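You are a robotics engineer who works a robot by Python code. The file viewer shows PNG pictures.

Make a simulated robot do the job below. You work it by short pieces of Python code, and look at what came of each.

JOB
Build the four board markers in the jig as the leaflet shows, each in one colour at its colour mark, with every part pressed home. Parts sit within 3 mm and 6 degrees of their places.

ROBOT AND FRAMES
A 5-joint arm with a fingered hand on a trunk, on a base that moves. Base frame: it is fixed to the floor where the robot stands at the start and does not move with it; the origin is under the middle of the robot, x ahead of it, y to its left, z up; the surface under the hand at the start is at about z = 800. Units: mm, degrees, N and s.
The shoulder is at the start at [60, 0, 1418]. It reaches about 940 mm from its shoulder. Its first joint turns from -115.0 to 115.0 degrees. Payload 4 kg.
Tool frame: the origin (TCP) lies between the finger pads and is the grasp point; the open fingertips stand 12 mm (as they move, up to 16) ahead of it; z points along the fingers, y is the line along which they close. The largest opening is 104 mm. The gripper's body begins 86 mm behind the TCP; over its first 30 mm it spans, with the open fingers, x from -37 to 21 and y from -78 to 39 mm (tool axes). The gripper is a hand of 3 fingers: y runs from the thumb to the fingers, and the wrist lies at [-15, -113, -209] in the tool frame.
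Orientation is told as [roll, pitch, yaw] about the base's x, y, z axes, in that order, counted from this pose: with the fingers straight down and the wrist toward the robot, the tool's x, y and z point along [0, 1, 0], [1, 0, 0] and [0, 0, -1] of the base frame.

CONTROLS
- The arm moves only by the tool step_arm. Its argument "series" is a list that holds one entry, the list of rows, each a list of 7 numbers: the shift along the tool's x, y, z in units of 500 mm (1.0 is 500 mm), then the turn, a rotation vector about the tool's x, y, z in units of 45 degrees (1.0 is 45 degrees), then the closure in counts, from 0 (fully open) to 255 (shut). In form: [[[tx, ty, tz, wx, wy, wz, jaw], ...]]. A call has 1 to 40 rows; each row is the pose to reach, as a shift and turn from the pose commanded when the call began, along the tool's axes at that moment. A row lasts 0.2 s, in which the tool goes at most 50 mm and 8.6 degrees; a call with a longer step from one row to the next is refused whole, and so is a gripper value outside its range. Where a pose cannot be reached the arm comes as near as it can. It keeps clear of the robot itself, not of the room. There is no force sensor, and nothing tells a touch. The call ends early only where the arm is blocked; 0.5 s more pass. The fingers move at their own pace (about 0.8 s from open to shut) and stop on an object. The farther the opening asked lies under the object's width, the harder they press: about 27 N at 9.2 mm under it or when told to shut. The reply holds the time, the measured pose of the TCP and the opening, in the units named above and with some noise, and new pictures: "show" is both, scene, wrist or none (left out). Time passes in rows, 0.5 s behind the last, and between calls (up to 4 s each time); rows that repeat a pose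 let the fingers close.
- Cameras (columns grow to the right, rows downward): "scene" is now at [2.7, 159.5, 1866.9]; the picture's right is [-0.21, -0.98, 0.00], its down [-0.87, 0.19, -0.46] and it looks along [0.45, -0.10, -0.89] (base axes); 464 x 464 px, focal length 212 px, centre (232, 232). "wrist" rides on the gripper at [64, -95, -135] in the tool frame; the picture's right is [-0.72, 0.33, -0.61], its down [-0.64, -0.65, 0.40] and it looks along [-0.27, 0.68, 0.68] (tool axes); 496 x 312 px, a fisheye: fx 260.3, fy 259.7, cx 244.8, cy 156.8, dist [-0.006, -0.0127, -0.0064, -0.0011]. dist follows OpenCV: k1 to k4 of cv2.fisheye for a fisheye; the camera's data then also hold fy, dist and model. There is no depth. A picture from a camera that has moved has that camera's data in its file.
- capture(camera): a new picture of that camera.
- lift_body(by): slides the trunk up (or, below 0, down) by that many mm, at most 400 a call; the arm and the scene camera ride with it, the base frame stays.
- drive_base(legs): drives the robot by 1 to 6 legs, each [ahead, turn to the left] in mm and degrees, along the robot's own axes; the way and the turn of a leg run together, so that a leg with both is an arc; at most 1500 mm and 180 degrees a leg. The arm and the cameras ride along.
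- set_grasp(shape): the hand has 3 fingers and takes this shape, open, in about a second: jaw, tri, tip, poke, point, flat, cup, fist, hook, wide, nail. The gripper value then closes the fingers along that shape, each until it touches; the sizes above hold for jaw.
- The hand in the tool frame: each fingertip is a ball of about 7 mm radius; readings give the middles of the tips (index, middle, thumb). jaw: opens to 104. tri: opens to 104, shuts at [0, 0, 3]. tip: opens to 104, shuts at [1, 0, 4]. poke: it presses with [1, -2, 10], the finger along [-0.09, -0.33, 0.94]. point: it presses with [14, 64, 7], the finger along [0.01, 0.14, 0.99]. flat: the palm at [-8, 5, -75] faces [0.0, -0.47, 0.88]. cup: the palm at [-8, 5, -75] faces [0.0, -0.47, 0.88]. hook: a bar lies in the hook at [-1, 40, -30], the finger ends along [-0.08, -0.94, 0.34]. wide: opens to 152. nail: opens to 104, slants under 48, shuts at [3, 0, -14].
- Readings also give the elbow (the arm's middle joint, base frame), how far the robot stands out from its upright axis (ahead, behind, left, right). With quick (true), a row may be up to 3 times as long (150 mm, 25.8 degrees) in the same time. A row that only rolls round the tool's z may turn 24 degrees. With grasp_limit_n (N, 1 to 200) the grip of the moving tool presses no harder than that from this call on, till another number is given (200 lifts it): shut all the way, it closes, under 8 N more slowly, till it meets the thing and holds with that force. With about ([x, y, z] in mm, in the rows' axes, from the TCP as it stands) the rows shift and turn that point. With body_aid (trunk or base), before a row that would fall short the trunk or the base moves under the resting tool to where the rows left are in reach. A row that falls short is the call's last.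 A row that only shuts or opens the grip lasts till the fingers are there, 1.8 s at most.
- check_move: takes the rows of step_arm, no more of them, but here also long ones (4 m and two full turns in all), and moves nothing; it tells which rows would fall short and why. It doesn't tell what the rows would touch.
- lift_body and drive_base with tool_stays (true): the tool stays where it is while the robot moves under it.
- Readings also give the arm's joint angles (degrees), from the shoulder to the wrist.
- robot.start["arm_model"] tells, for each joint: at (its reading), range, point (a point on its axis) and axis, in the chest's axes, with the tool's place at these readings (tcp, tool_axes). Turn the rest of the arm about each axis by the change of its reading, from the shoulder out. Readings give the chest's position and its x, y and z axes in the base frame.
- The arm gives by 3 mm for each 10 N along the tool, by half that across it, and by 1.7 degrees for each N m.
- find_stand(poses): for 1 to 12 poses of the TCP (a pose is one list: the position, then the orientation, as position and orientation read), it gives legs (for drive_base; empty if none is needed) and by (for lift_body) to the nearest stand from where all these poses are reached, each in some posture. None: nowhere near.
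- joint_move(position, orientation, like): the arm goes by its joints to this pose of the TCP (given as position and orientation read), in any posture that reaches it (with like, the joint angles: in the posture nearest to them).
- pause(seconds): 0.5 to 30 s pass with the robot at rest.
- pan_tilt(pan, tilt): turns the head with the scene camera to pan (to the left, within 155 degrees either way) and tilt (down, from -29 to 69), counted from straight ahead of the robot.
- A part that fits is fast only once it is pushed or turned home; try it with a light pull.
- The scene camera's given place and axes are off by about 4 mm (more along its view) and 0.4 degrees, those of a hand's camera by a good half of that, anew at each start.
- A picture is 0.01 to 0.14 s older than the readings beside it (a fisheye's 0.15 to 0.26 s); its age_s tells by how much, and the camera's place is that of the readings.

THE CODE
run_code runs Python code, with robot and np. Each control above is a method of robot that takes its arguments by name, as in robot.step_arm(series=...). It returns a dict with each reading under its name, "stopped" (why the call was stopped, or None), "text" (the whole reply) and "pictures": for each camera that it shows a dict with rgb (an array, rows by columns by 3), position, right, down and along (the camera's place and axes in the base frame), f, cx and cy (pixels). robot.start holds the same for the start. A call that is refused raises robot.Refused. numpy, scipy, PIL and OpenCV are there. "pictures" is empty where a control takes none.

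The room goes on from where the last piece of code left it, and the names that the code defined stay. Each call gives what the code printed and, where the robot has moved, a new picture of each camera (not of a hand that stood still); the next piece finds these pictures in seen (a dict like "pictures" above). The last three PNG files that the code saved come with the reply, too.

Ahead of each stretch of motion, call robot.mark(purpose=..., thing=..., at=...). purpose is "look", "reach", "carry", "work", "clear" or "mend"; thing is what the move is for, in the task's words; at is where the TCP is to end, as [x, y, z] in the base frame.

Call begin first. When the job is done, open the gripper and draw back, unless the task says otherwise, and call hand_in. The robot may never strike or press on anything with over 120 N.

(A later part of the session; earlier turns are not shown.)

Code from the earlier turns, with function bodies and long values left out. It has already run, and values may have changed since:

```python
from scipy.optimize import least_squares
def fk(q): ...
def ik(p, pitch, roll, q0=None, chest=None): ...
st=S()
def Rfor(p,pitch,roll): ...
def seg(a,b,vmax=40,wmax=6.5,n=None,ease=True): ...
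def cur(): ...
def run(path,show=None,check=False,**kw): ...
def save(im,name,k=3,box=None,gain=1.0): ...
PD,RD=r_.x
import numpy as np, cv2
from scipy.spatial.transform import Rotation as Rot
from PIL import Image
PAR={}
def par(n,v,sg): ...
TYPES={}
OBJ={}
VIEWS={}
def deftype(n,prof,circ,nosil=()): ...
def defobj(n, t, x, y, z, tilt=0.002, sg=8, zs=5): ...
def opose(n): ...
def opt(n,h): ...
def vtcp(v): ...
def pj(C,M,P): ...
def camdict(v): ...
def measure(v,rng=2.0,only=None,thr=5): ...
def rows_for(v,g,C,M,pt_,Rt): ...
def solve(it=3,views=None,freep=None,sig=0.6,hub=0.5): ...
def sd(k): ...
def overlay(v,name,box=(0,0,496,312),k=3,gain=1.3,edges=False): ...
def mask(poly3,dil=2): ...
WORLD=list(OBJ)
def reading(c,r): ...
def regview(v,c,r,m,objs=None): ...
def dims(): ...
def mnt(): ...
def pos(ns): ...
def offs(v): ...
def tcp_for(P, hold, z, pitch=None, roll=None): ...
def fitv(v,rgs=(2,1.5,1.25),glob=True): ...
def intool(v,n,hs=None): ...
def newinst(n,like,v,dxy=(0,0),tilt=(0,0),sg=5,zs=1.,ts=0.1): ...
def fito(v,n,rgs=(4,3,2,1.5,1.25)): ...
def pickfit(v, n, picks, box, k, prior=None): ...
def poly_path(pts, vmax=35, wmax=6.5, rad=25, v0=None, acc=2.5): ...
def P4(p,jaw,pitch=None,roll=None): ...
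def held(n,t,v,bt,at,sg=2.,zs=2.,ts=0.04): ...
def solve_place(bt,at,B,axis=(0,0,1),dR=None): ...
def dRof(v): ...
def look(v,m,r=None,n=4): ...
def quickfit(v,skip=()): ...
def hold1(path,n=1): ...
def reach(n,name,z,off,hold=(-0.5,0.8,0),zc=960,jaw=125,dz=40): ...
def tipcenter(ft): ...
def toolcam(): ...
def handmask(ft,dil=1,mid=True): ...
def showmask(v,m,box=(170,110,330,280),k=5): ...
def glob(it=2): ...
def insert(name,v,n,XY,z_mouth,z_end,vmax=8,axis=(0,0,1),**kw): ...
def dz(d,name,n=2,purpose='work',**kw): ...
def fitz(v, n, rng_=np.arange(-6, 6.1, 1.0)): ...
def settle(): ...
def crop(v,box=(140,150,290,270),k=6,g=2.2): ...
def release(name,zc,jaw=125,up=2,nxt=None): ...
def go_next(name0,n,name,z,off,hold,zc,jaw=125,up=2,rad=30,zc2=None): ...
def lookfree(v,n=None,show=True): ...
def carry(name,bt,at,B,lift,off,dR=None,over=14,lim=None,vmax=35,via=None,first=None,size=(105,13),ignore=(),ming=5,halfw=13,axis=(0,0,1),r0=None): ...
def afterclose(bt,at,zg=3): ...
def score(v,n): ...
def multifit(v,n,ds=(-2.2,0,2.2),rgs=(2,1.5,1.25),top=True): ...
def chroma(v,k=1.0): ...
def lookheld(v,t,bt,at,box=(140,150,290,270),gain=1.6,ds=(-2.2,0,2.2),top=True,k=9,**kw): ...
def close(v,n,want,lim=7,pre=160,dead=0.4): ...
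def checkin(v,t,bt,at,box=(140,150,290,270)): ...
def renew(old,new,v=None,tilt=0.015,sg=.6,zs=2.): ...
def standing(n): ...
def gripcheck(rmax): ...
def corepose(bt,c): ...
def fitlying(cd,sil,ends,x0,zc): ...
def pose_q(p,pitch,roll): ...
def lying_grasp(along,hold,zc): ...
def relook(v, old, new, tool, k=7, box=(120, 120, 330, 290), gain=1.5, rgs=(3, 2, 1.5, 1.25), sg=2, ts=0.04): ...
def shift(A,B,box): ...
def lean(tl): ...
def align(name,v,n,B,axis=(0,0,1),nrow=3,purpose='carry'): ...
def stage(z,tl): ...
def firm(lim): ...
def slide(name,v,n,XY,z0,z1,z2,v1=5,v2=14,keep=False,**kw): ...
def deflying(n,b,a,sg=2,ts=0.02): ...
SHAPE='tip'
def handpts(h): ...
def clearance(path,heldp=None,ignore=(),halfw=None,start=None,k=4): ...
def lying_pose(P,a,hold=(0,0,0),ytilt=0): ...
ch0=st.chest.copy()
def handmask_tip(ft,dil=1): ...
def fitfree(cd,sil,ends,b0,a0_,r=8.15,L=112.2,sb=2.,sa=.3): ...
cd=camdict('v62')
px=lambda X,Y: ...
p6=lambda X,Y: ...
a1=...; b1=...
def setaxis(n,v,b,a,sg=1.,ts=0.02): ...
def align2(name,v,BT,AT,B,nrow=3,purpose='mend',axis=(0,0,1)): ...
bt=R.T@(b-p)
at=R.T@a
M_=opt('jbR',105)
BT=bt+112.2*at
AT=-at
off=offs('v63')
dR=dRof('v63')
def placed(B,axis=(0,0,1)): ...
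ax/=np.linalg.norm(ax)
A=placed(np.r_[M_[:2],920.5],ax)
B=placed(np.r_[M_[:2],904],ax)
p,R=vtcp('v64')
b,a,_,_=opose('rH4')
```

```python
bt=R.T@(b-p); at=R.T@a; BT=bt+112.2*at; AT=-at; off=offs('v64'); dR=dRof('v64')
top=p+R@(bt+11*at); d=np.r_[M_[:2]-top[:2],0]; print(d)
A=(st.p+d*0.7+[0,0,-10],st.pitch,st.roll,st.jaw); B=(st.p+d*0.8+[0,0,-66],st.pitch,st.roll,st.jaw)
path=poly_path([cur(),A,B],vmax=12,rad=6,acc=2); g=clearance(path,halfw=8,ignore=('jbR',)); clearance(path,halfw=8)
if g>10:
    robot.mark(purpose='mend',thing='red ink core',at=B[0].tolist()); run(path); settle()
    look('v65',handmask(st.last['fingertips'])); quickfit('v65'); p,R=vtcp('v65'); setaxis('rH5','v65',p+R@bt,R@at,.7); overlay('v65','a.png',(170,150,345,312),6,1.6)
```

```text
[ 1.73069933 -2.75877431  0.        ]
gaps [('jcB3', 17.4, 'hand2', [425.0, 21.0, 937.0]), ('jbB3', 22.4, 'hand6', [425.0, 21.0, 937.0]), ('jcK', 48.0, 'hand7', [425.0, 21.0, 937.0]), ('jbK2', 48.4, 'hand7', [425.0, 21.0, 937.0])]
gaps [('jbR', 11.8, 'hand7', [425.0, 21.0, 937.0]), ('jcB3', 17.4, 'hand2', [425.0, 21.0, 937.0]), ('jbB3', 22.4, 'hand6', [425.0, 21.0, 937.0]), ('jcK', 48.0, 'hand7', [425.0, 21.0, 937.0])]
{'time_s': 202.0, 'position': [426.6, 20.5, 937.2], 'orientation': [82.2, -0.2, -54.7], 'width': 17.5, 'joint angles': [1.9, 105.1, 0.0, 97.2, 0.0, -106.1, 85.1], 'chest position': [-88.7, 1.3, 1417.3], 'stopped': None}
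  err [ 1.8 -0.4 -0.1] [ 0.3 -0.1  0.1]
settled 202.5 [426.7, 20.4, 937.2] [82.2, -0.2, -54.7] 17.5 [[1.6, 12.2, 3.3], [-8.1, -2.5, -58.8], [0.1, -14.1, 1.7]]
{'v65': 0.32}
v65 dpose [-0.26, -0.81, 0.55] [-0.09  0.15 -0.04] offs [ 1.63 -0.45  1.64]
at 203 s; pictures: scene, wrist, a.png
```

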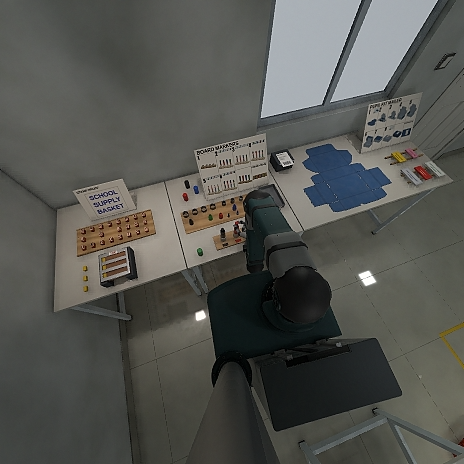

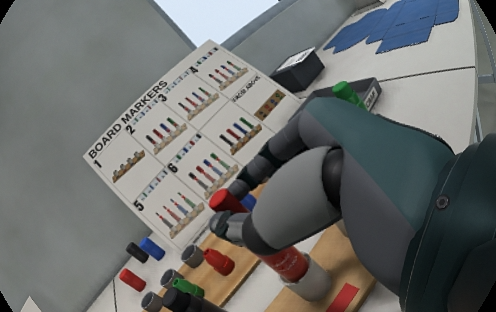

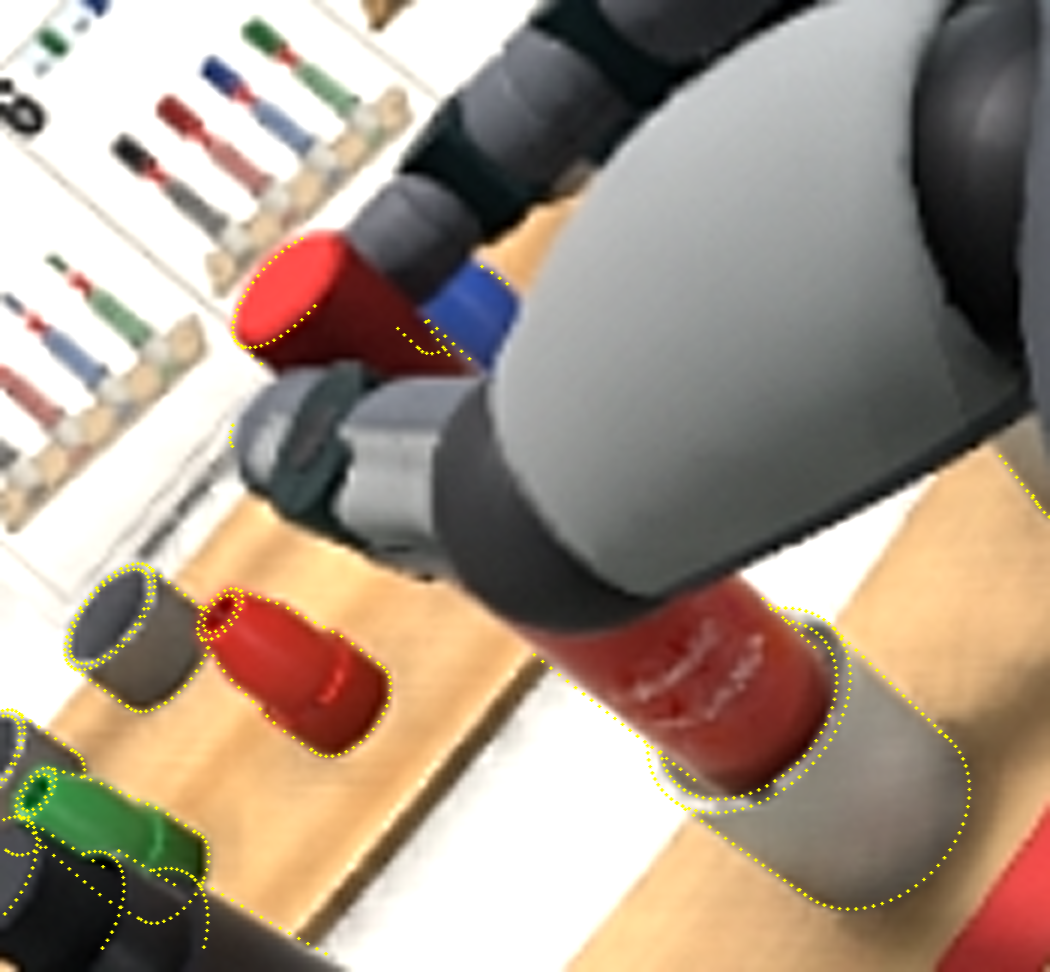

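```python
ims=[]
for v in ('v56','v57','v59','v62'):
    im=VIEWS[v]['rgb'][110:220,220:340]; im=255*(im/255)**0.55
    ims.append(cv2.resize(im.astype(np.float32),None,fx=6,fy=6,interpolation=cv2.INTER_CUBIC))
C,M=toolcam()
for im in ims:
    for y in (-10,0,10,20,30,40):
        for z in (-10,-20,-30,-40,-50,-60):
            u=(pj(C,M,np.array([-10.,y,z]))[0]-[220,110])*6; cv2.circle(im,tuple(int(t) for t in u),2,(255,255,0),-1)
            if z==-10 or y==40: cv2.putText(im,f'{y},{z}',tuple(int(t) for t in u),0,.4,(255,0,255),1)
Image.fromarray(np.clip(np.vstack([np.hstack(ims[:2]),np.hstack(ims[2:])]),0,255).astype(np.uint8)).save('a.png')
```

```text
at 203 s; pictures: a.png
```

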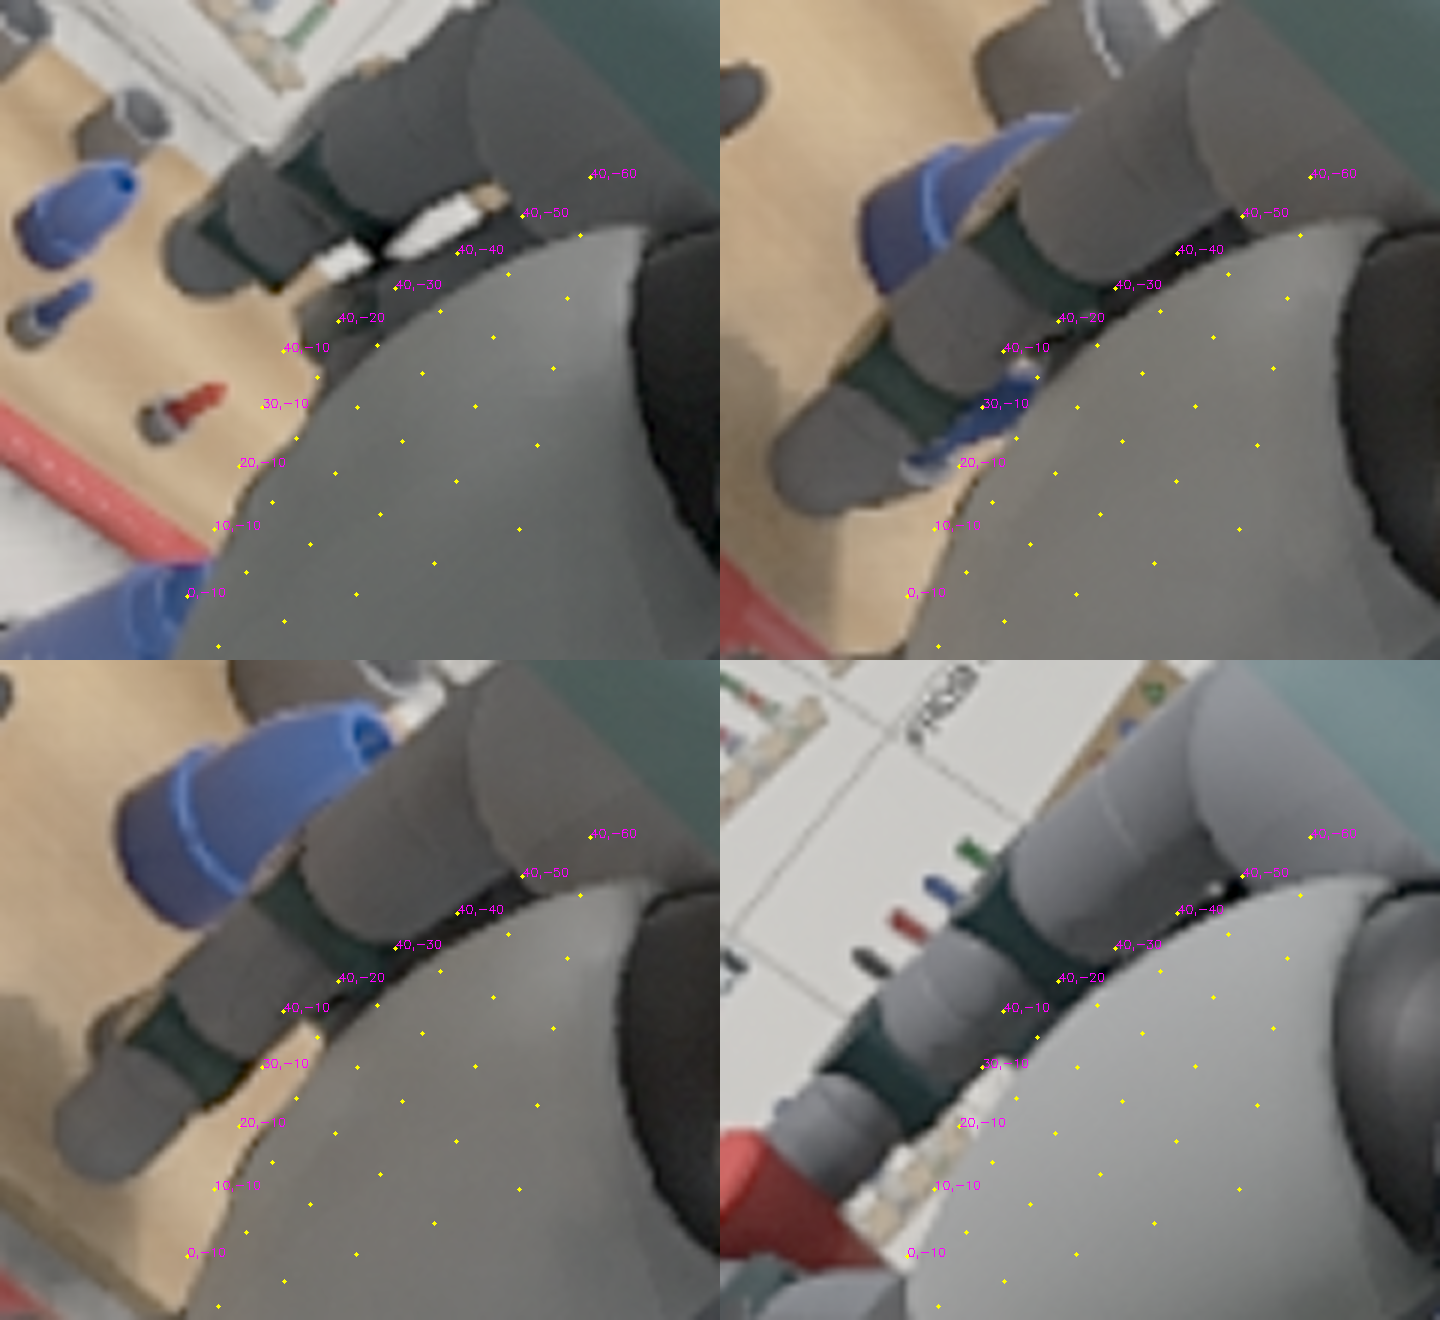

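```python
def handpts(h):
    Sx=[]
    for x in ((1,) if SHAPE=='tip' else (6,-11)): Sx+=[(x,h,3,7.5),(x,h+9,-15,9.5),(x,h*.6+24,-38,10.5),(x,36,-70,12)]
    if SHAPE=='tip': Sx+=[(-9,-5,-46,8),(-10,10,-28,8),(-10,33,-24,10)]
    Sx+=[(0,-h,3,7.5),(0,-h-7,-15,9.5),(0,-h*.7-14,-35,11),(0,-h*.5-18,-55,15),(-3,-h*.2-20,-78,20),(-8,-15,-100,30),(-10,-38,-116,31),(-11,-50,-128,33),(-13,-68,-150,36),(64,-95,-135,22),(40,-85,-140,14)]
    return Sx
p0=st.p.copy()
rel=[(p0,st.pitch,st.roll,205),(p0,st.pitch,st.roll,190)]
tgt=tcp_for(opose('kR')[0],(0,-0.5,0),885)-[1,1,1.5]
pts=[rel[-1],(p0+[0,0,50],st.pitch,st.roll,190),P4(np.r_[tgt[:2]-[15,6],975],190,pitch=PD-3,roll=5),P4(tgt,190)]
path=poly_path(pts,vmax=40,wmax=7,rad=[25,45],acc=4); print(len(path)); g=clearance(rel+path)
if g>3:
    robot.mark(purpose='clear',thing='red ink core',at=(p0+[0,0,50]).tolist()); run(rel)
    robot.mark(purpose='reach',thing='red cone',at=tgt.tolist()); run(path)
    r=robot.set_grasp(shape='jaw'); SHAPE='jaw'; st.jaw=0; st.last=r
    lookfree('v66','kR')
```

```text
21
gaps [('jbR', 12.2, 'hand7', [425.0, 21.0, 937.0]), ('jcB3', 13.7, 'hand6', [425.0, 21.0, 937.0]), ('jbB3', 15.7, 'hand6', [425.0, 21.0, 937.0]), ('kR', 24.3, 'hand0', [561.0, 83.0, 884.0])]
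{'time_s': 203.8, 'position': [426.8, 20.4, 937.2], 'orientation': [82.2, -0.2, -54.7], 'width': 27.2, 'joint angles': [1.9, 105.0, 0.0, 97.2, 0.0, -106.0, 85.0], 'chest position': [-88.7, 1.3, 1417.3], 'stopped': None}
  err [ 2.  -0.5 -0.1] [ 0.3 -0.1  0.1]
{'time_s': 208.4, 'position': [561.3, 84.6, 885.7], 'orientation': [0.2, 0.0, 6.4], 'width': 27.3, 'joint angles': [-6.8, 83.0, 0.0, 79.7, 0.0, -19.9, 0.4], 'chest position': [-88.7, 1.3, 1417.3], 'stopped': None}
  err [-0.1  1.4  2.2] [ 0.2  0.  -0.1]
settled 209.9 [561.2, 84.7, 886.1] [0.2, 0.0, 6.4] 97.7 [[5.4, 57.0, 3.6], [-11.2, 58.6, 3.9], [-0.2, -60.3, 1.2]]
{'v66': 0.19}
v66 dpose [0.32, -0.58, 0.3] [ 0.04 -0.04 -0.08] offs [0.72 2.35 2.51]
kR in tool: axis at z=0 [-1.38 -0.37] base [-1.86 -0.55 77.76] tilt [0.36 0.13]
at 210 s; pictures: scene, wrist, a.png
```

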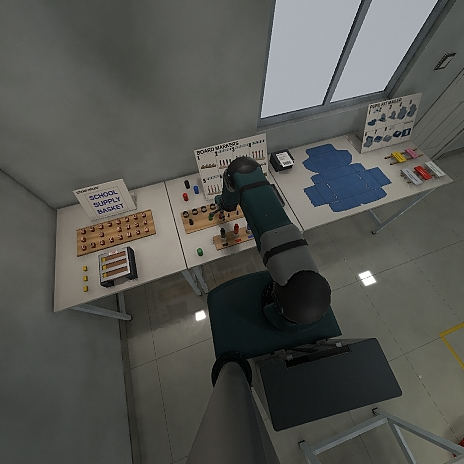

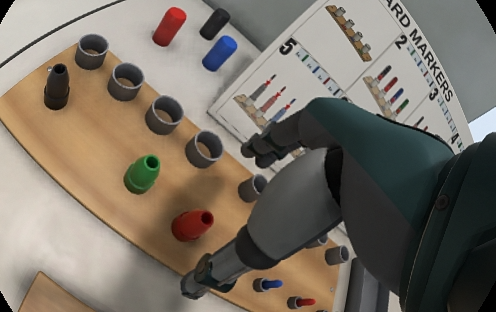

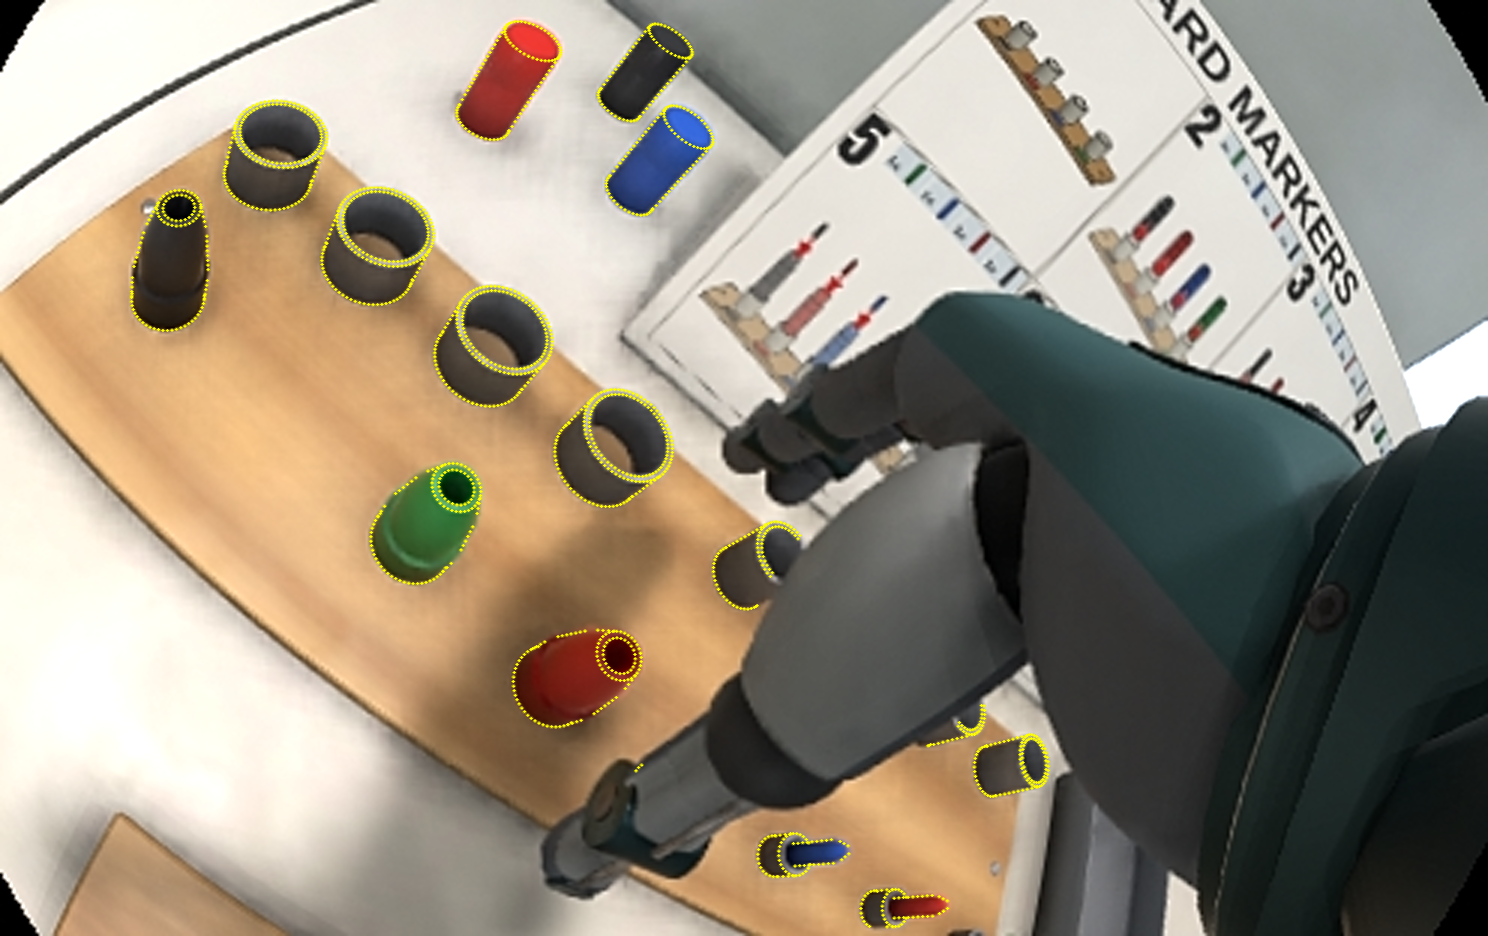

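```python
for t in ('cone','nib','hn','cap','barrel','core'): print(t,TYPES[t])
print({k:round(float(v),2) for k,v in PAR.items() if '.' not in k})
ims=[]
for v,box in (('v57',(140,45,215,120)),('v59',(135,35,210,110)),('v57',(183,108,233,158)),('v59',(180,100,230,150))):
    im=VIEWS[v]['rgb'][box[1]:box[3],box[0]:box[2]]; im=255*(im/255)**0.6
    ims.append(cv2.resize(im.astype(np.float32),(700,700),interpolation=cv2.INTER_CUBIC))
Image.fromarray(np.clip(np.vstack([np.hstack(ims[:2]),np.hstack(ims[2:])]),0,255).astype(np.uint8)).save('a.png')
print(list(VIEWS))
```

```text
cone {'prof': [({'k_r': 1.0}, {None: 0.0}), ({'k_r': 1.0}, {'k_h': 1.0}), ({'k_r2': 1.0}, {'k_h': 1.0}), ({'k_rm': 1.0}, {'k_hm': 1.0}), ({'k_rt': 1.0}, {'k_H': 1.0})], 'circ': [({'k_r': 1.0}, {None: 0.0}), ({'k_rt': 1.0}, {'k_H': 1.0}), ({'k_ri': 1.0}, {'k_H': 1.0})], 'nosil': ()}
nib {'prof': [({'n_r': 1.0}, {None: 0.0}), ({'n_r': 1.0}, {'n_h': 1.0}), ({None: 1.0}, {'n_H': 1.0})], 'circ': [], 'nosil': ()}
hn {'prof': [({'hn_r': 1.0}, {None: 0.0}), ({'hn_r': 1.0}, {'hn_h': 1.0})], 'circ': [({'hn_r': 1.0}, {None: 0.0}), ({'hn_r': 1.0}, {'hn_h': 1.0})], 'nosil': ()}
cap {'prof': [({'p_r': 1.0}, {None: 0.0}), ({'p_r': 1.0}, {'p_h': 1.0}), ({'p_rt': 1.0}, {'p_H': 1.0})], 'circ': [({'p_r': 1.0}, {None: 0.0}), ({'p_rt': 1.0}, {'p_H': 1.0})], 'nosil': ()}
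barrel {'prof': [({'b_r': 1.0}, {None: 0.0}), ({'b_r': 1.0}, {'b_h': 1.0}), ({'b_rn': 1.0}, {'b_h': 1.0}), ({'b_rn': 1.0}, {'b_H': 1.0})], 'circ': [({'b_r': 1.0}, {'b_h': 1.0}), ({'b_ri': 1.0}, {'b_H': 1.0}), ({'b_r': 1.0}, {None: 0.0})], 'nosil': ()}
core {'prof': [({'c_r': 1.0}, {None: 0.0}), ({'c_r': 1.0}, {'c_H': 1.0})], 'circ': [({'c_r': 1.0}, {'c_H': 1.0}), ({'c_r': 1.0}, {None: 0.0})], 'nosil': ()}
{'zt': 800.45, 'zb': 808.25, 'zj': 812.56, 'b_r': 12.87, 'b_h': 94.48, 'b_rn': 10.77, 'b_H': 105.09, 'b_ri': 9.74, 'hb_r': 17.43, 'hb_ri': 15.49, 'hb_h': 21.72, 'c_r': 8.2, 'c_H': 112.28, 'hc_r': 12.64, 'hc_ri': 10.71, 'hc_h': 25.92, 'k_r': 12.86, 'k_h': 11.76, 'k_r2': 12.9, 'k_rt': 6.73, 'k_H': 41.87, 'k_ri': 4.89, 'k_rm': 10.15, 'k_hm': 30.24, 'n_r': 4.0, 'n_h': 29.94, 'n_H': 36.33, 'hn_r': 7.54, 'hn_ri': 5.0, 'hn_h': 10.94, 'p_r': 13.75, 'p_rt': 13.8, 'p_h': 9.7, 'p_H': 50.2, 's_r': 16.95, 's_ri': 14.81, 's_h': 39.91, 'zs': 812.59}
['v0', 'v1', 'v2', 'v3', 'v4', 'v5', 'v6', 'v7', 'v8', 'v9', 'v10', 'v11', 'v12', 'v13', 'v14', 'v15', 'v16', 'v17', 'v18', 'v19', 'v20', 'v21', 'v22', 'v23', 'v24', 'v25', 'v26', 'v27', 'v28', 'v29', 'v30', 'v31', 'v32', 'v33', 'v34', 'v35', 'v36', 'v37', 'v38', 'v39', 'v40', 'v41', 'v42', 'v43', 'v44', 'v45', 'v46', 'v47', 'v48', 'v49', 'v50', 'v51', 'v52', 'v53', 'v54', 'v55', 'v56', 'v57', 'v58', 'v59', 'v60', 'v61', 'v62', 'v63', 'v64', 'v65', 'v66']
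at 210 s; pictures: a.png
```

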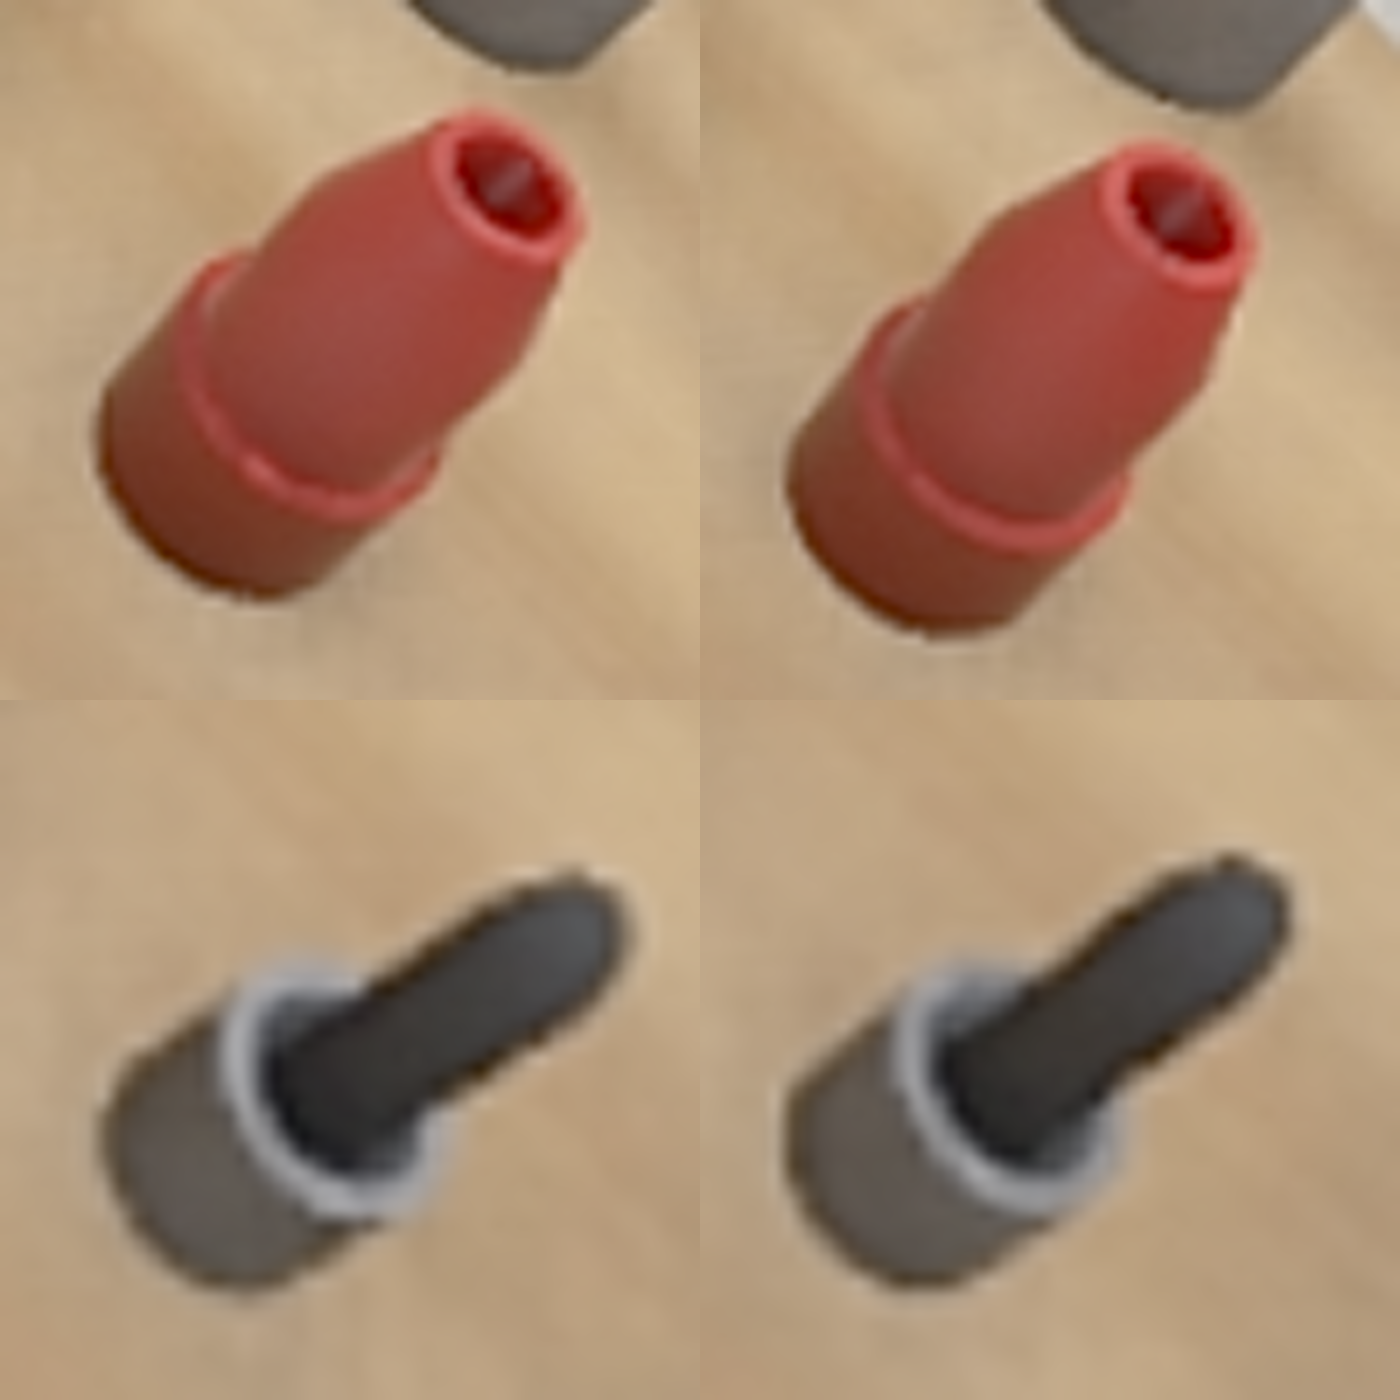

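```python
deftype('cone',[('k_r',0),('k_r','k_h'),('k_r2','k_h'),('k_rm','k_hm'),('k_rt','k_H')],[('k_r',0),('k_rt','k_H'),('k_ri','k_H'),('k_r','k_h')])
par('k_r2',10.8,1); par('k_h',13.5,2); par('k_rm',10.5,1); par('k_hm',30,2)
vs=['v56','v57','v58','v59','v60','v61','v62','v63','v64','v66']; ks=['kR','kG','kK','kB']
for k in ks:
    for c in 'xy': par(k+'.'+c,PAR[k+'.'+c],2)
for rg in (2,1.5,1.25,1.25):
    for v in vs: measure(v,rg,only=ks)
    o=solve(2,views=vs,freep=lambda k:k.startswith('k_') or k[:3] in [x+'.' for x in ks])
print(o,{k:round(float(v),2) for k,v in PAR.items() if k.startswith('k_')}); pos(ks); intool('v66','kR')
overlay('v57','a.png',(100,0,240,160),7,1.3)
```

```text
{'v56': 0.24, 'v57': 0.19, 'v58': 0.26, 'v59': 0.2, 'v60': 0.25, 'v61': 0.24, 'v62': 0.19, 'v63': 0.22, 'v64': 0.29, 'v66': 0.19} {'k_r': 12.85, 'k_h': 14.15, 'k_r2': 10.61, 'k_rt': 6.77, 'k_H': 41.93, 'k_ri': 4.85, 'k_rm': 10.89, 'k_hm': 29.16}
kR [561.8  84.2 808.2] [ 0. -0.] 0.06 0.02
kG [564.5 145.  808.2] [ 0. -0.] 0.05 0.04
kK [557.1 258.  808.2] [ 0. -0.] 0.09 0.1
kB [602.5  -5.4 808.2] [0. 0.] 0.12 0.06
kR in tool: axis at z=0 [-1.34 -0.48] base [-1.83 -0.66 77.76] tilt [0.36 0.13]
at 210 s; pictures: a.png
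```

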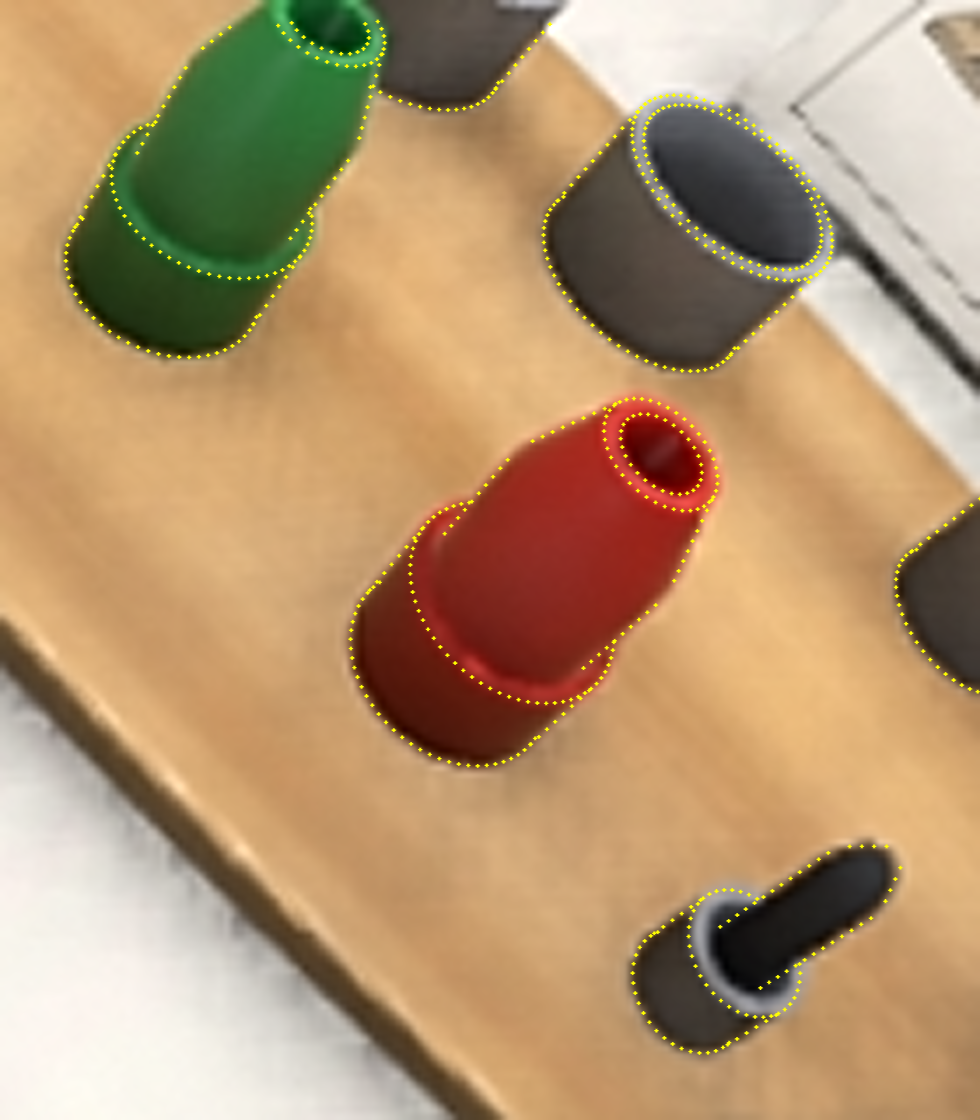

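```python
def q_from(p,R,chest):
    def f(x):
        q=[x[0],x[1],0,x[2],0,x[3],x[4]]; pp,RR,_=fk(q); return np.r_[pp+chest-p,200*Rot.from_matrix(RR@R.T).as_rotvec()]
    q0=ik(p,PD,0,chest=chest)[0]; best=None
    for r0,pi in ((0,q0[5]),(85,-105)):
        s=least_squares(f,[q0[0],q0[1],q0[3],pi,r0])
        if best is None or s.cost<best.cost: best=s
    return best.x
prev=None
for i in range(20,67):
    v='v%d'%i; c,r=VIEWS[v]['raw']; chest=ch0 if i<56 else st.chest
    cm=c['cmd']; qc=ik(cm[0],cm[1],cm[2],chest=chest)[0][[0,1,3,5,6]]; qa=q_from(*vtcp(v),chest); qr=np.array(r['joint angles'])[[0,1,3,5,6]]
    az=np.radians(-qc[0]); o=offs(v); rad=o[0]*np.cos(az)+o[1]*np.sin(az); lat=-o[0]*np.sin(az)+o[1]*np.cos(az)
    print(v,qc.round(1),'step',(qc-prev).round(1) if prev is not None else '', 'read-cmd',(qr-qc).round(1),'rad,lat,z',np.round([rad,lat,o[2]],1)); prev=qc
```

```text
v20 [ 20.7  69.6 122.2 -48.2   2.2] step  read-cmd [-0.2 -0.3  0.2 -0.3 -0. ] rad,lat,z [0.  0.3 2.5]
v21 [ 20.5  79.  115.2 -51.9   3. ] step [-0.1  9.5 -7.  -3.8  0.8] read-cmd [-0.  -0.3  0.4 -0.5  0.2] rad,lat,z [-0.   0.1  3.8]
v22 [-25.3  85.1  72.4 -14.5  -0. ] step [-45.8   6.1 -42.8  37.5  -3. ] read-cmd [-0.1  0.1 -0.5  0.4  0.2] rad,lat,z [1.7 1.  0.8]
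v23 [ -0.9  69.9 127.  -52.1   1.7] step [ 24.4 -15.2  54.7 -37.6   1.7] read-cmd [-0.1 -0.1 -0.  -0.2  0.3] rad,lat,z [1.4 0.3 1.9]
v24 [ -1.2  79.1 120.  -54.9   1.9] step [-0.3  9.2 -7.  -2.8  0.3] read-cmd [-0.1 -0.4  0.2  0.1  0.3] rad,lat,z [1.3 0.2 3.5]
v25 [ -3.3  78.   85.5 -20.5  -0. ] step [ -2.1  -1.1 -34.5  34.4  -2. ] read-cmd [-0.1 -0.1 -0.4  0.4  0.3] rad,lat,z [2.4 1.2 1.9]
v26 [ -3.2  77.9  85.8 -20.7  -0. ] step [ 0.1 -0.1  0.3 -0.2  0. ] read-cmd [-0.1 -0.1 -0.2  0.2  0.2] rad,lat,z [1.5 0.9 1.9]
v27 [ 10.   52.5 137.  -46.    0.3] step [ 13.2 -25.4  51.2 -25.3   0.3] read-cmd [-0.  -0.   0.1 -0.   0.2] rad,lat,z [-1.  -0.7  0.8]
v28 [ 10.   53.8 137.1 -48.8   1.2] step [-0.1  1.3  0.1 -2.9  0.9] read-cmd [-0.1 -0.1  0.   0.1  0. ] rad,lat,z [ 0.2 -0.4  1.6]
v29 [ 10.   57.1 135.5 -50.5   1.2] step [ 0.   3.2 -1.6 -1.7  0. ] read-cmd [-0.1  0.  -0.  -0.1 -0.1] rad,lat,z [-0.4 -0.4  0.6]
v30 [ 10.   72.5 124.9 -55.3   1.2] step [ -0.   15.5 -10.7  -4.8   0. ] read-cmd [-0.2 -0.   0.1 -0.1  0. ] rad,lat,z [-0.5  0.6  1.6]
v31 [  9.9  69.5 126.6 -53.1  -0. ] step [-0.1 -3.   1.8  2.2 -1.2] read-cmd [-0.1  0.2 -0.  -0.3  0.3] rad,lat,z [-0.4 -0.  -0. ]
v32 [ 10.8  71.6 126.4 -55.1  -0. ] step [ 0.9  2.1 -0.2 -1.9 -0. ] read-cmd [-0.2 -1.   0.8 -0.   0.3] rad,lat,z [0.7 0.8 7.4]
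v33 [  9.9  68.2 127.6 -52.8  -0. ] step [-0.9 -3.4  1.2  2.2  0. ] read-cmd [-0.1 -0.1  0.3 -0.2  0.3] rad,lat,z [-0.8  0.2  2. ]
v34 [ 10.   70.9 125.6 -53.5  -0. ] step [ 0.1  2.6 -2.  -0.7  0. ] read-cmd [-0.2 -0.1  0.2 -0.2  0.2] rad,lat,z [-0.5 -0.3  1.4]
v35 [  2.1  78.1  84.6 -19.7  -0. ] step [ -7.9   7.2 -41.   33.8   0. ] read-cmd [-0.1 -0.1 -0.3  0.3  0.2] rad,lat,z [1.6 0.2 2. ]
v36 [-12.6  53.5 139.6 -51.5   2. ] step [-14.7 -24.6  55.  -31.8   2. ] read-cmd [-0.1  0.2 -0.3  0.1  0.1] rad,lat,z [ 0.6  0.6 -0.4]
v37 [-12.6  53.5 139.6 -51.5   2. ] step [0. 0. 0. 0. 0.] read-cmd [-0.1  0.2 -0.3  0.1  0.1] rad,lat,z [ 0.6  0.5 -0.4]
v38 [-24.1  87.4 104.5 -51.1 -22.9] step [-11.5  33.9 -35.1   0.3 -24.9] read-cmd [ 0.1 -0.1 -0.4  0.4 -0. ] rad,lat,z [ 1.9 -0.3  0.5]
v39 [-24.1  91.3 100.2 -50.9 -23.1] step [ 0.   3.9 -4.2  0.2 -0.2] read-cmd [-0.1 -0.3 -0.   0.3  0.4] rad,lat,z [2.5 1.1 2.4]
v40 [-24.   91.8  99.8 -50.9 -23.1] step [ 0.   0.4 -0.4 -0.   0. ] read-cmd [-0.4 -0.7  0.3 -0.3  0.6] rad,lat,z [4.9 2.9 5.8]
v41 [-24.1  88.1 103.7 -51.1 -23.1] step [-0.1 -3.7  3.9 -0.2  0. ] read-cmd [-0.  -0.1 -0.3  0.5  0.3] rad,lat,z [1.7 0.2 0.7]
v42 [-24.1  88.1 103.7 -51.1 -23.1] step [0. 0. 0. 0. 0.] read-cmd [-0.  -0.1 -0.3  0.5  0.3] rad,lat,z [1.8 0.2 0.5]
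v43 [  -8.4   88.   131.8 -112.5   78.7] step [ 15.7  -0.   28.1 -61.4 101.8] read-cmd [-0.  -0.  -0.   0.3 -0.2] rad,lat,z [ 0.3 -1.2  0.6]
v44 [  -8.7   90.   129.5 -112.2   79. ] step [-0.3  1.9 -2.3  0.2  0.3] read-cmd [ 0.1 -0.1  0.   0.1  0. ] rad,lat,z [ 0.1 -2.   0.9]
v45 [  -8.8   93.1  126.1 -112.4   78.8] step [-0.1  3.1 -3.4 -0.2 -0.2] read-cmd [ 0.  -0.2 -0.1  0.4  0.1] rad,lat,z [ 1.3 -1.3  0.8]
v46 [  -8.7  100.9  117.2 -112.9   79. ] step [ 0.1  7.8 -8.8 -0.4  0.1] read-cmd [-0.1 -0.1 -0.2  0.3 -0.2] rad,lat,z [ 1.8 -0.9  1.1]
v47 [  -8.6   94.6  124.6 -111.9   79. ] step [ 0.  -6.3  7.4  0.9  0. ] read-cmd [ 0.  -0.1  0.   0.1 -0.1] rad,lat,z [ 1.1 -1.6  1.8]
v48 [  7.   79.4  81.7 -18.   -0. ] step [ 15.7 -15.3 -42.9  93.9 -79. ] read-cmd [-0.2 -0.2 -0.2  0.5  0.2] rad,lat,z [2.  2.1 2.6]
v49 [  7.3  79.3  81.9 -18.2  -0. ] step [ 0.2 -0.1  0.2 -0.1  0. ] read-cmd [-0.2 -0.2 -0.1  0.4  0. ] rad,lat,z [1.7 1.8 3. ]
v50 [ 20.   53.1 132.9 -43.1   0.8] step [ 12.7 -26.2  51.1 -24.9   0.8] read-cmd [-0.1  0.3 -0.1 -0.2  0.2] rad,lat,z [-0.   0.1 -0.7]
v51 [ 19.8  52.7 132.6 -41.8  -1.2] step [-0.2 -0.3 -0.3  1.3 -2. ] read-cmd [-0.   0.1  0.2 -0.6  0.2] rad,lat,z [-0.5 -0.2  1.2]
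v52 [ 19.8  70.8 120.7 -47.6  -1. ] step [ -0.   18.1 -11.9  -5.8   0.2] read-cmd [-0.2 -0.   0.2 -0.5  0.1] rad,lat,z [-1.   1.1  1.3]
v53 [ 12.1  80.6  77.9 -15.6  -0. ] step [ -7.6   9.8 -42.8  32.1   1. ] read-cmd [-0.  -0.   0.2 -0.3  0.1] rad,lat,z [-0.3 -0.3  1.1]
v54 [ 12.   80.8  77.4 -15.2  -0. ] step [-0.2  0.2 -0.5  0.3  0. ] read-cmd [-0.1  0.   0.2 -0.4  0.3] rad,lat,z [-0.1  0.4  0.8]
v55 [ -1.8  54.4 139.6 -52.7  -0.7] step [-13.8 -26.4  62.2 -37.5  -0.7] read-cmd [-0.3 -0.1 -0.   0.1  0.3] rad,lat,z [0.7 1.3 1.6]
v56 [ -1.8  54.4 139.6 -52.7  -0.7] step [0. 0. 0. 0. 0.] read-cmd [-0.3 -0.1 -0.   0.1  0.3] rad,lat,z [0.6 0.9 2. ]
v57 [  1.6  89.8  80.  -27.3 -10.7] step [  3.4  35.4 -59.7  25.4 -10. ] read-cmd [-0.2 -0.   0.  -0.1  0.3] rad,lat,z [-0.1  1.6  1. ]
v58 [  2.2  90.8  82.1 -30.8 -15.1] step [ 0.6  0.9  2.1 -3.5 -4.4] read-cmd [-0.4 -0.5  0.2 -0.2  0.5] rad,lat,z [2.6 3.6 4.8]
v59 [  2.4  89.6  81.2 -28.1  -8.3] step [ 0.2 -1.1 -0.9  2.7  6.8] read-cmd [-0.3 -0.   0.  -0.1  0.1] rad,lat,z [1.2 1.9 1.9]
v60 [  2.1  92.4  79.7 -29.5 -10.3] step [-0.3  2.8 -1.5 -1.4 -1.9] read-cmd [-0.3 -0.1  0.1 -0.4  0.4] rad,lat,z [1.4 1.9 2.2]
v61 [  2.1  90.2  82.  -29.7 -10.3] step [-0.  -2.2  2.3 -0.1  0. ] read-cmd [-0.3 -0.1 -0.1  0.1  0.4] rad,lat,z [2.  2.3 2. ]
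v62 [   2.1   89.4  116.9 -107.9   87.8] step [ -0.   -0.8  34.9 -78.2  98.1] read-cmd [-0.1 -0.2  0.1  0.1  0.4] rad,lat,z [ 1.  -1.4  2.5]
v63 [   1.9   92.   113.9 -109.9   84.4] step [-0.2  2.6 -3.  -2.1 -3.5] read-cmd [-0.1 -0.2 -0.1  0.1  0. ] rad,lat,z [ 2.  -1.3  1.7]
v64 [   1.8   94.6  111.  -109.3   84.8] step [-0.1  2.6 -2.9  0.6  0.4] read-cmd [-0.2 -0.2  0.1  0.1  0.2] rad,lat,z [0.8 0.9 1.6]
v65 [   2.1  105.1   97.3 -106.2   84.8] step [  0.3  10.5 -13.6   3.1   0. ] read-cmd [-0.2 -0.1 -0.1  0.2  0.3] rad,lat,z [ 1.6 -0.4  1.6]
v66 [ -6.5  83.3  79.5 -19.7  -0. ] step [ -8.6 -21.8 -17.8  86.4 -84.8] read-cmd [-0.3 -0.3  0.3 -0.2  0.4] rad,lat,z [1.  2.3 2.5]
at 210 s; pictures: none, as the robot has not moved
```

```python
HOLDK=(-0.7,0.4,3.3)
tgt=tcp_for(opose('kR')[0],HOLDK,834)-np.array([0.8,2.4,2.0])
T=P4(tgt,178); path=seg(cur(),T,n=6); path=[x[:3]+(min(178,60*(i+1)),) for i,x in enumerate(path)]; clearance(path,ignore=('kR',))
robot.mark(purpose='reach',thing='red cone',at=tgt.tolist()); run(path); lookfree('v67','kR',False); overlay('v67','a.png',(150,130,290,270),8,1.6)
```

```text
gaps [('hnK', 30.3, 'hand4', [561.0, 82.0, 832.0]), ('hbB', 31.7, 'hand1', [561.0, 82.0, 832.0]), ('nK', 32.8, 'hand4', [561.0, 82.0, 832.0]), ('kG', 37.1, 'hand0', [561.0, 82.0, 832.0])]
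{'time_s': 212.1, 'position': [562.9, 82.6, 834.8], 'orientation': [0.0, -0.2, 6.2], 'width': 30.5, 'joint angles': [-6.6, 91.9, 0.0, 70.1, 0.0, -19.1, 0.2], 'chest position': [-88.6, 1.3, 1417.3], 'stopped': None}
  err [2.3 0.2 2.8] [ 0.  -0.2 -0.3]
settled 212.6 [563.0, 82.7, 835.0] [0.0, -0.2, 6.2] 29.5 [[5.7, 21.9, 3.4], [-11.1, 22.6, 4.4], [0.6, -24.2, 3.3]]
{'v67': 0.18}
v67 dpose [0.28, -0.78, 0.3] [ 0.04  0.   -0.09] offs [2.72 1.24 3.25]
kR in tool: axis at z=0 [ 0.66 -1.38] base [ 0.55 -1.45 27.01] tilt [0.23 0.15]
at 213 s; pictures: scene, wrist, a.png
```

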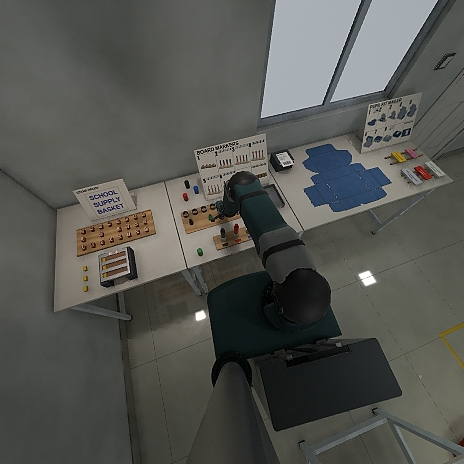

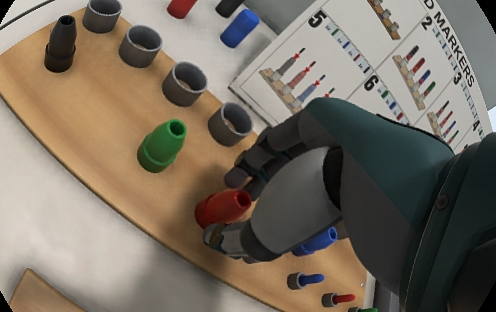

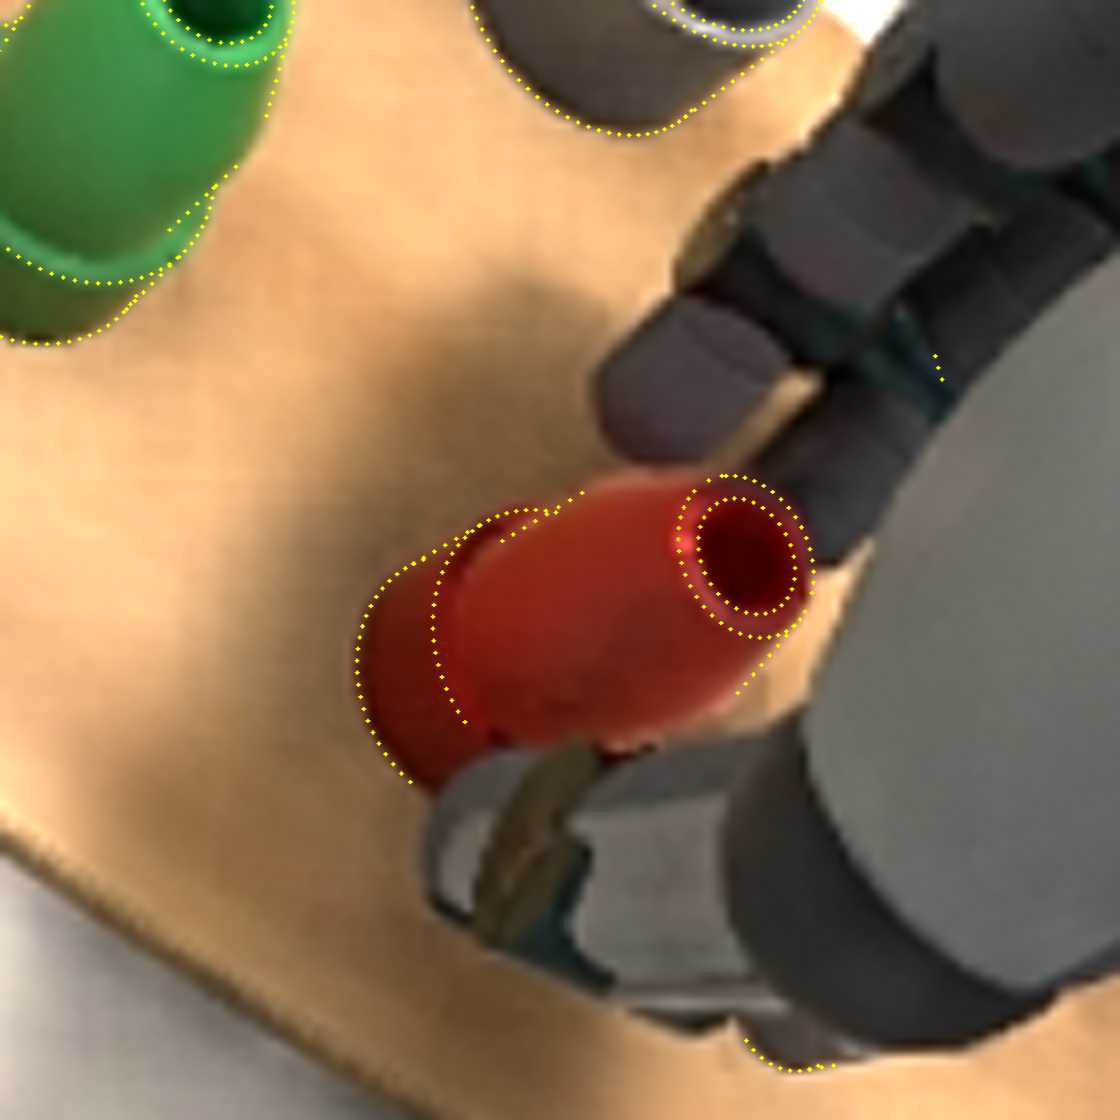

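```python
def grab(v,n,name,hold,zb,pre,jaw,lim=15,dead=0.5):
    # zb: wanted distance from TCP to the part's base along the tool
    p,R=vtcp(v); b,a,_,_=opose(n); bt=R.T@(b-p); at=R.T@a; x0=bt-at*(bt[2]-hold[2])/at[2]
    d=np.r_[x0[:2]-np.array(hold[:2]),bt[2]-zb]; d[np.abs(d)<dead]=0; tgt=st.p+st.R@d; print('shift',d.round(2))
    robot.mark(purpose='reach',thing=name,at=tgt.tolist())
    r=run([(tgt,st.pitch,st.roll,pre)]*(2 if d.any() else 1)+[(tgt,st.pitch,st.roll,jaw)]*2,grasp_limit_n=lim); print(r['fingertips']); return bt-d,at
bt,at=grab('v67','kR','red cone',(-0.5,0,3.3),26,198,221); WORLD.remove('kR')
settle(); lookheld('v68','cone',bt,at,box=(170,160,280,260),ds=(-1.2,0,1.2),k=10,sg=1.5,zs=.3)
```

```text
shift [ 1.15 -1.39  1.01]
{'time_s': 214.0, 'position': [561.5, 83.0, 833.4], 'orientation': [0.1, -0.3, 6.2], 'width': 18.1, 'joint angles': [-6.7, 91.9, 0.0, 70.4, 0.0, -19.5, 0.3], 'chest position': [-88.7, 1.3, 1417.3], 'stopped': None}
  err [ 2.4 -0.4  2.4] [ 0.1 -0.3 -0.4]
[[7.3, 15.5, 4.4], [-11.0, 12.9, 2.0], [-0.9, -14.2, 1.5]]
settled 214.5 [561.5, 83.0, 833.5] [0.1, -0.3, 6.2] 16.3 [[6.6, 14.8, 4.0], [-11.4, 13.5, 3.5], [-1.2, -14.9, 2.5]]
{'v68': 0.22}
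v68 dpose [0.47, -0.46, 0.76] [ 0.02 -0.02 -0.04] offs [2.46 0.74 3.2 ]
31.0 [562.8  83.1 807.4] [-1.2  1.7]
31.0 [562.5  83.1 807.4] [-0.3  1.2]
30.7 [562.8  83.  807.4] [-1.1  1.7]
30.6 [562.6  83.  807.4] [-0.8  1.8]
30.3 [562.9  83.2 807.4] [-1.7  1.5]
Hv68 [562.8  83.2 807.5] [-0.6  1.1] 0.25 0.17
Hv68 in tool: axis at z=0 [-0.53  0.97] base [-1.22  1.1  26.74] tilt [ 1.49 -0.28]
at 215 s; pictures: scene, wrist, a.png
```

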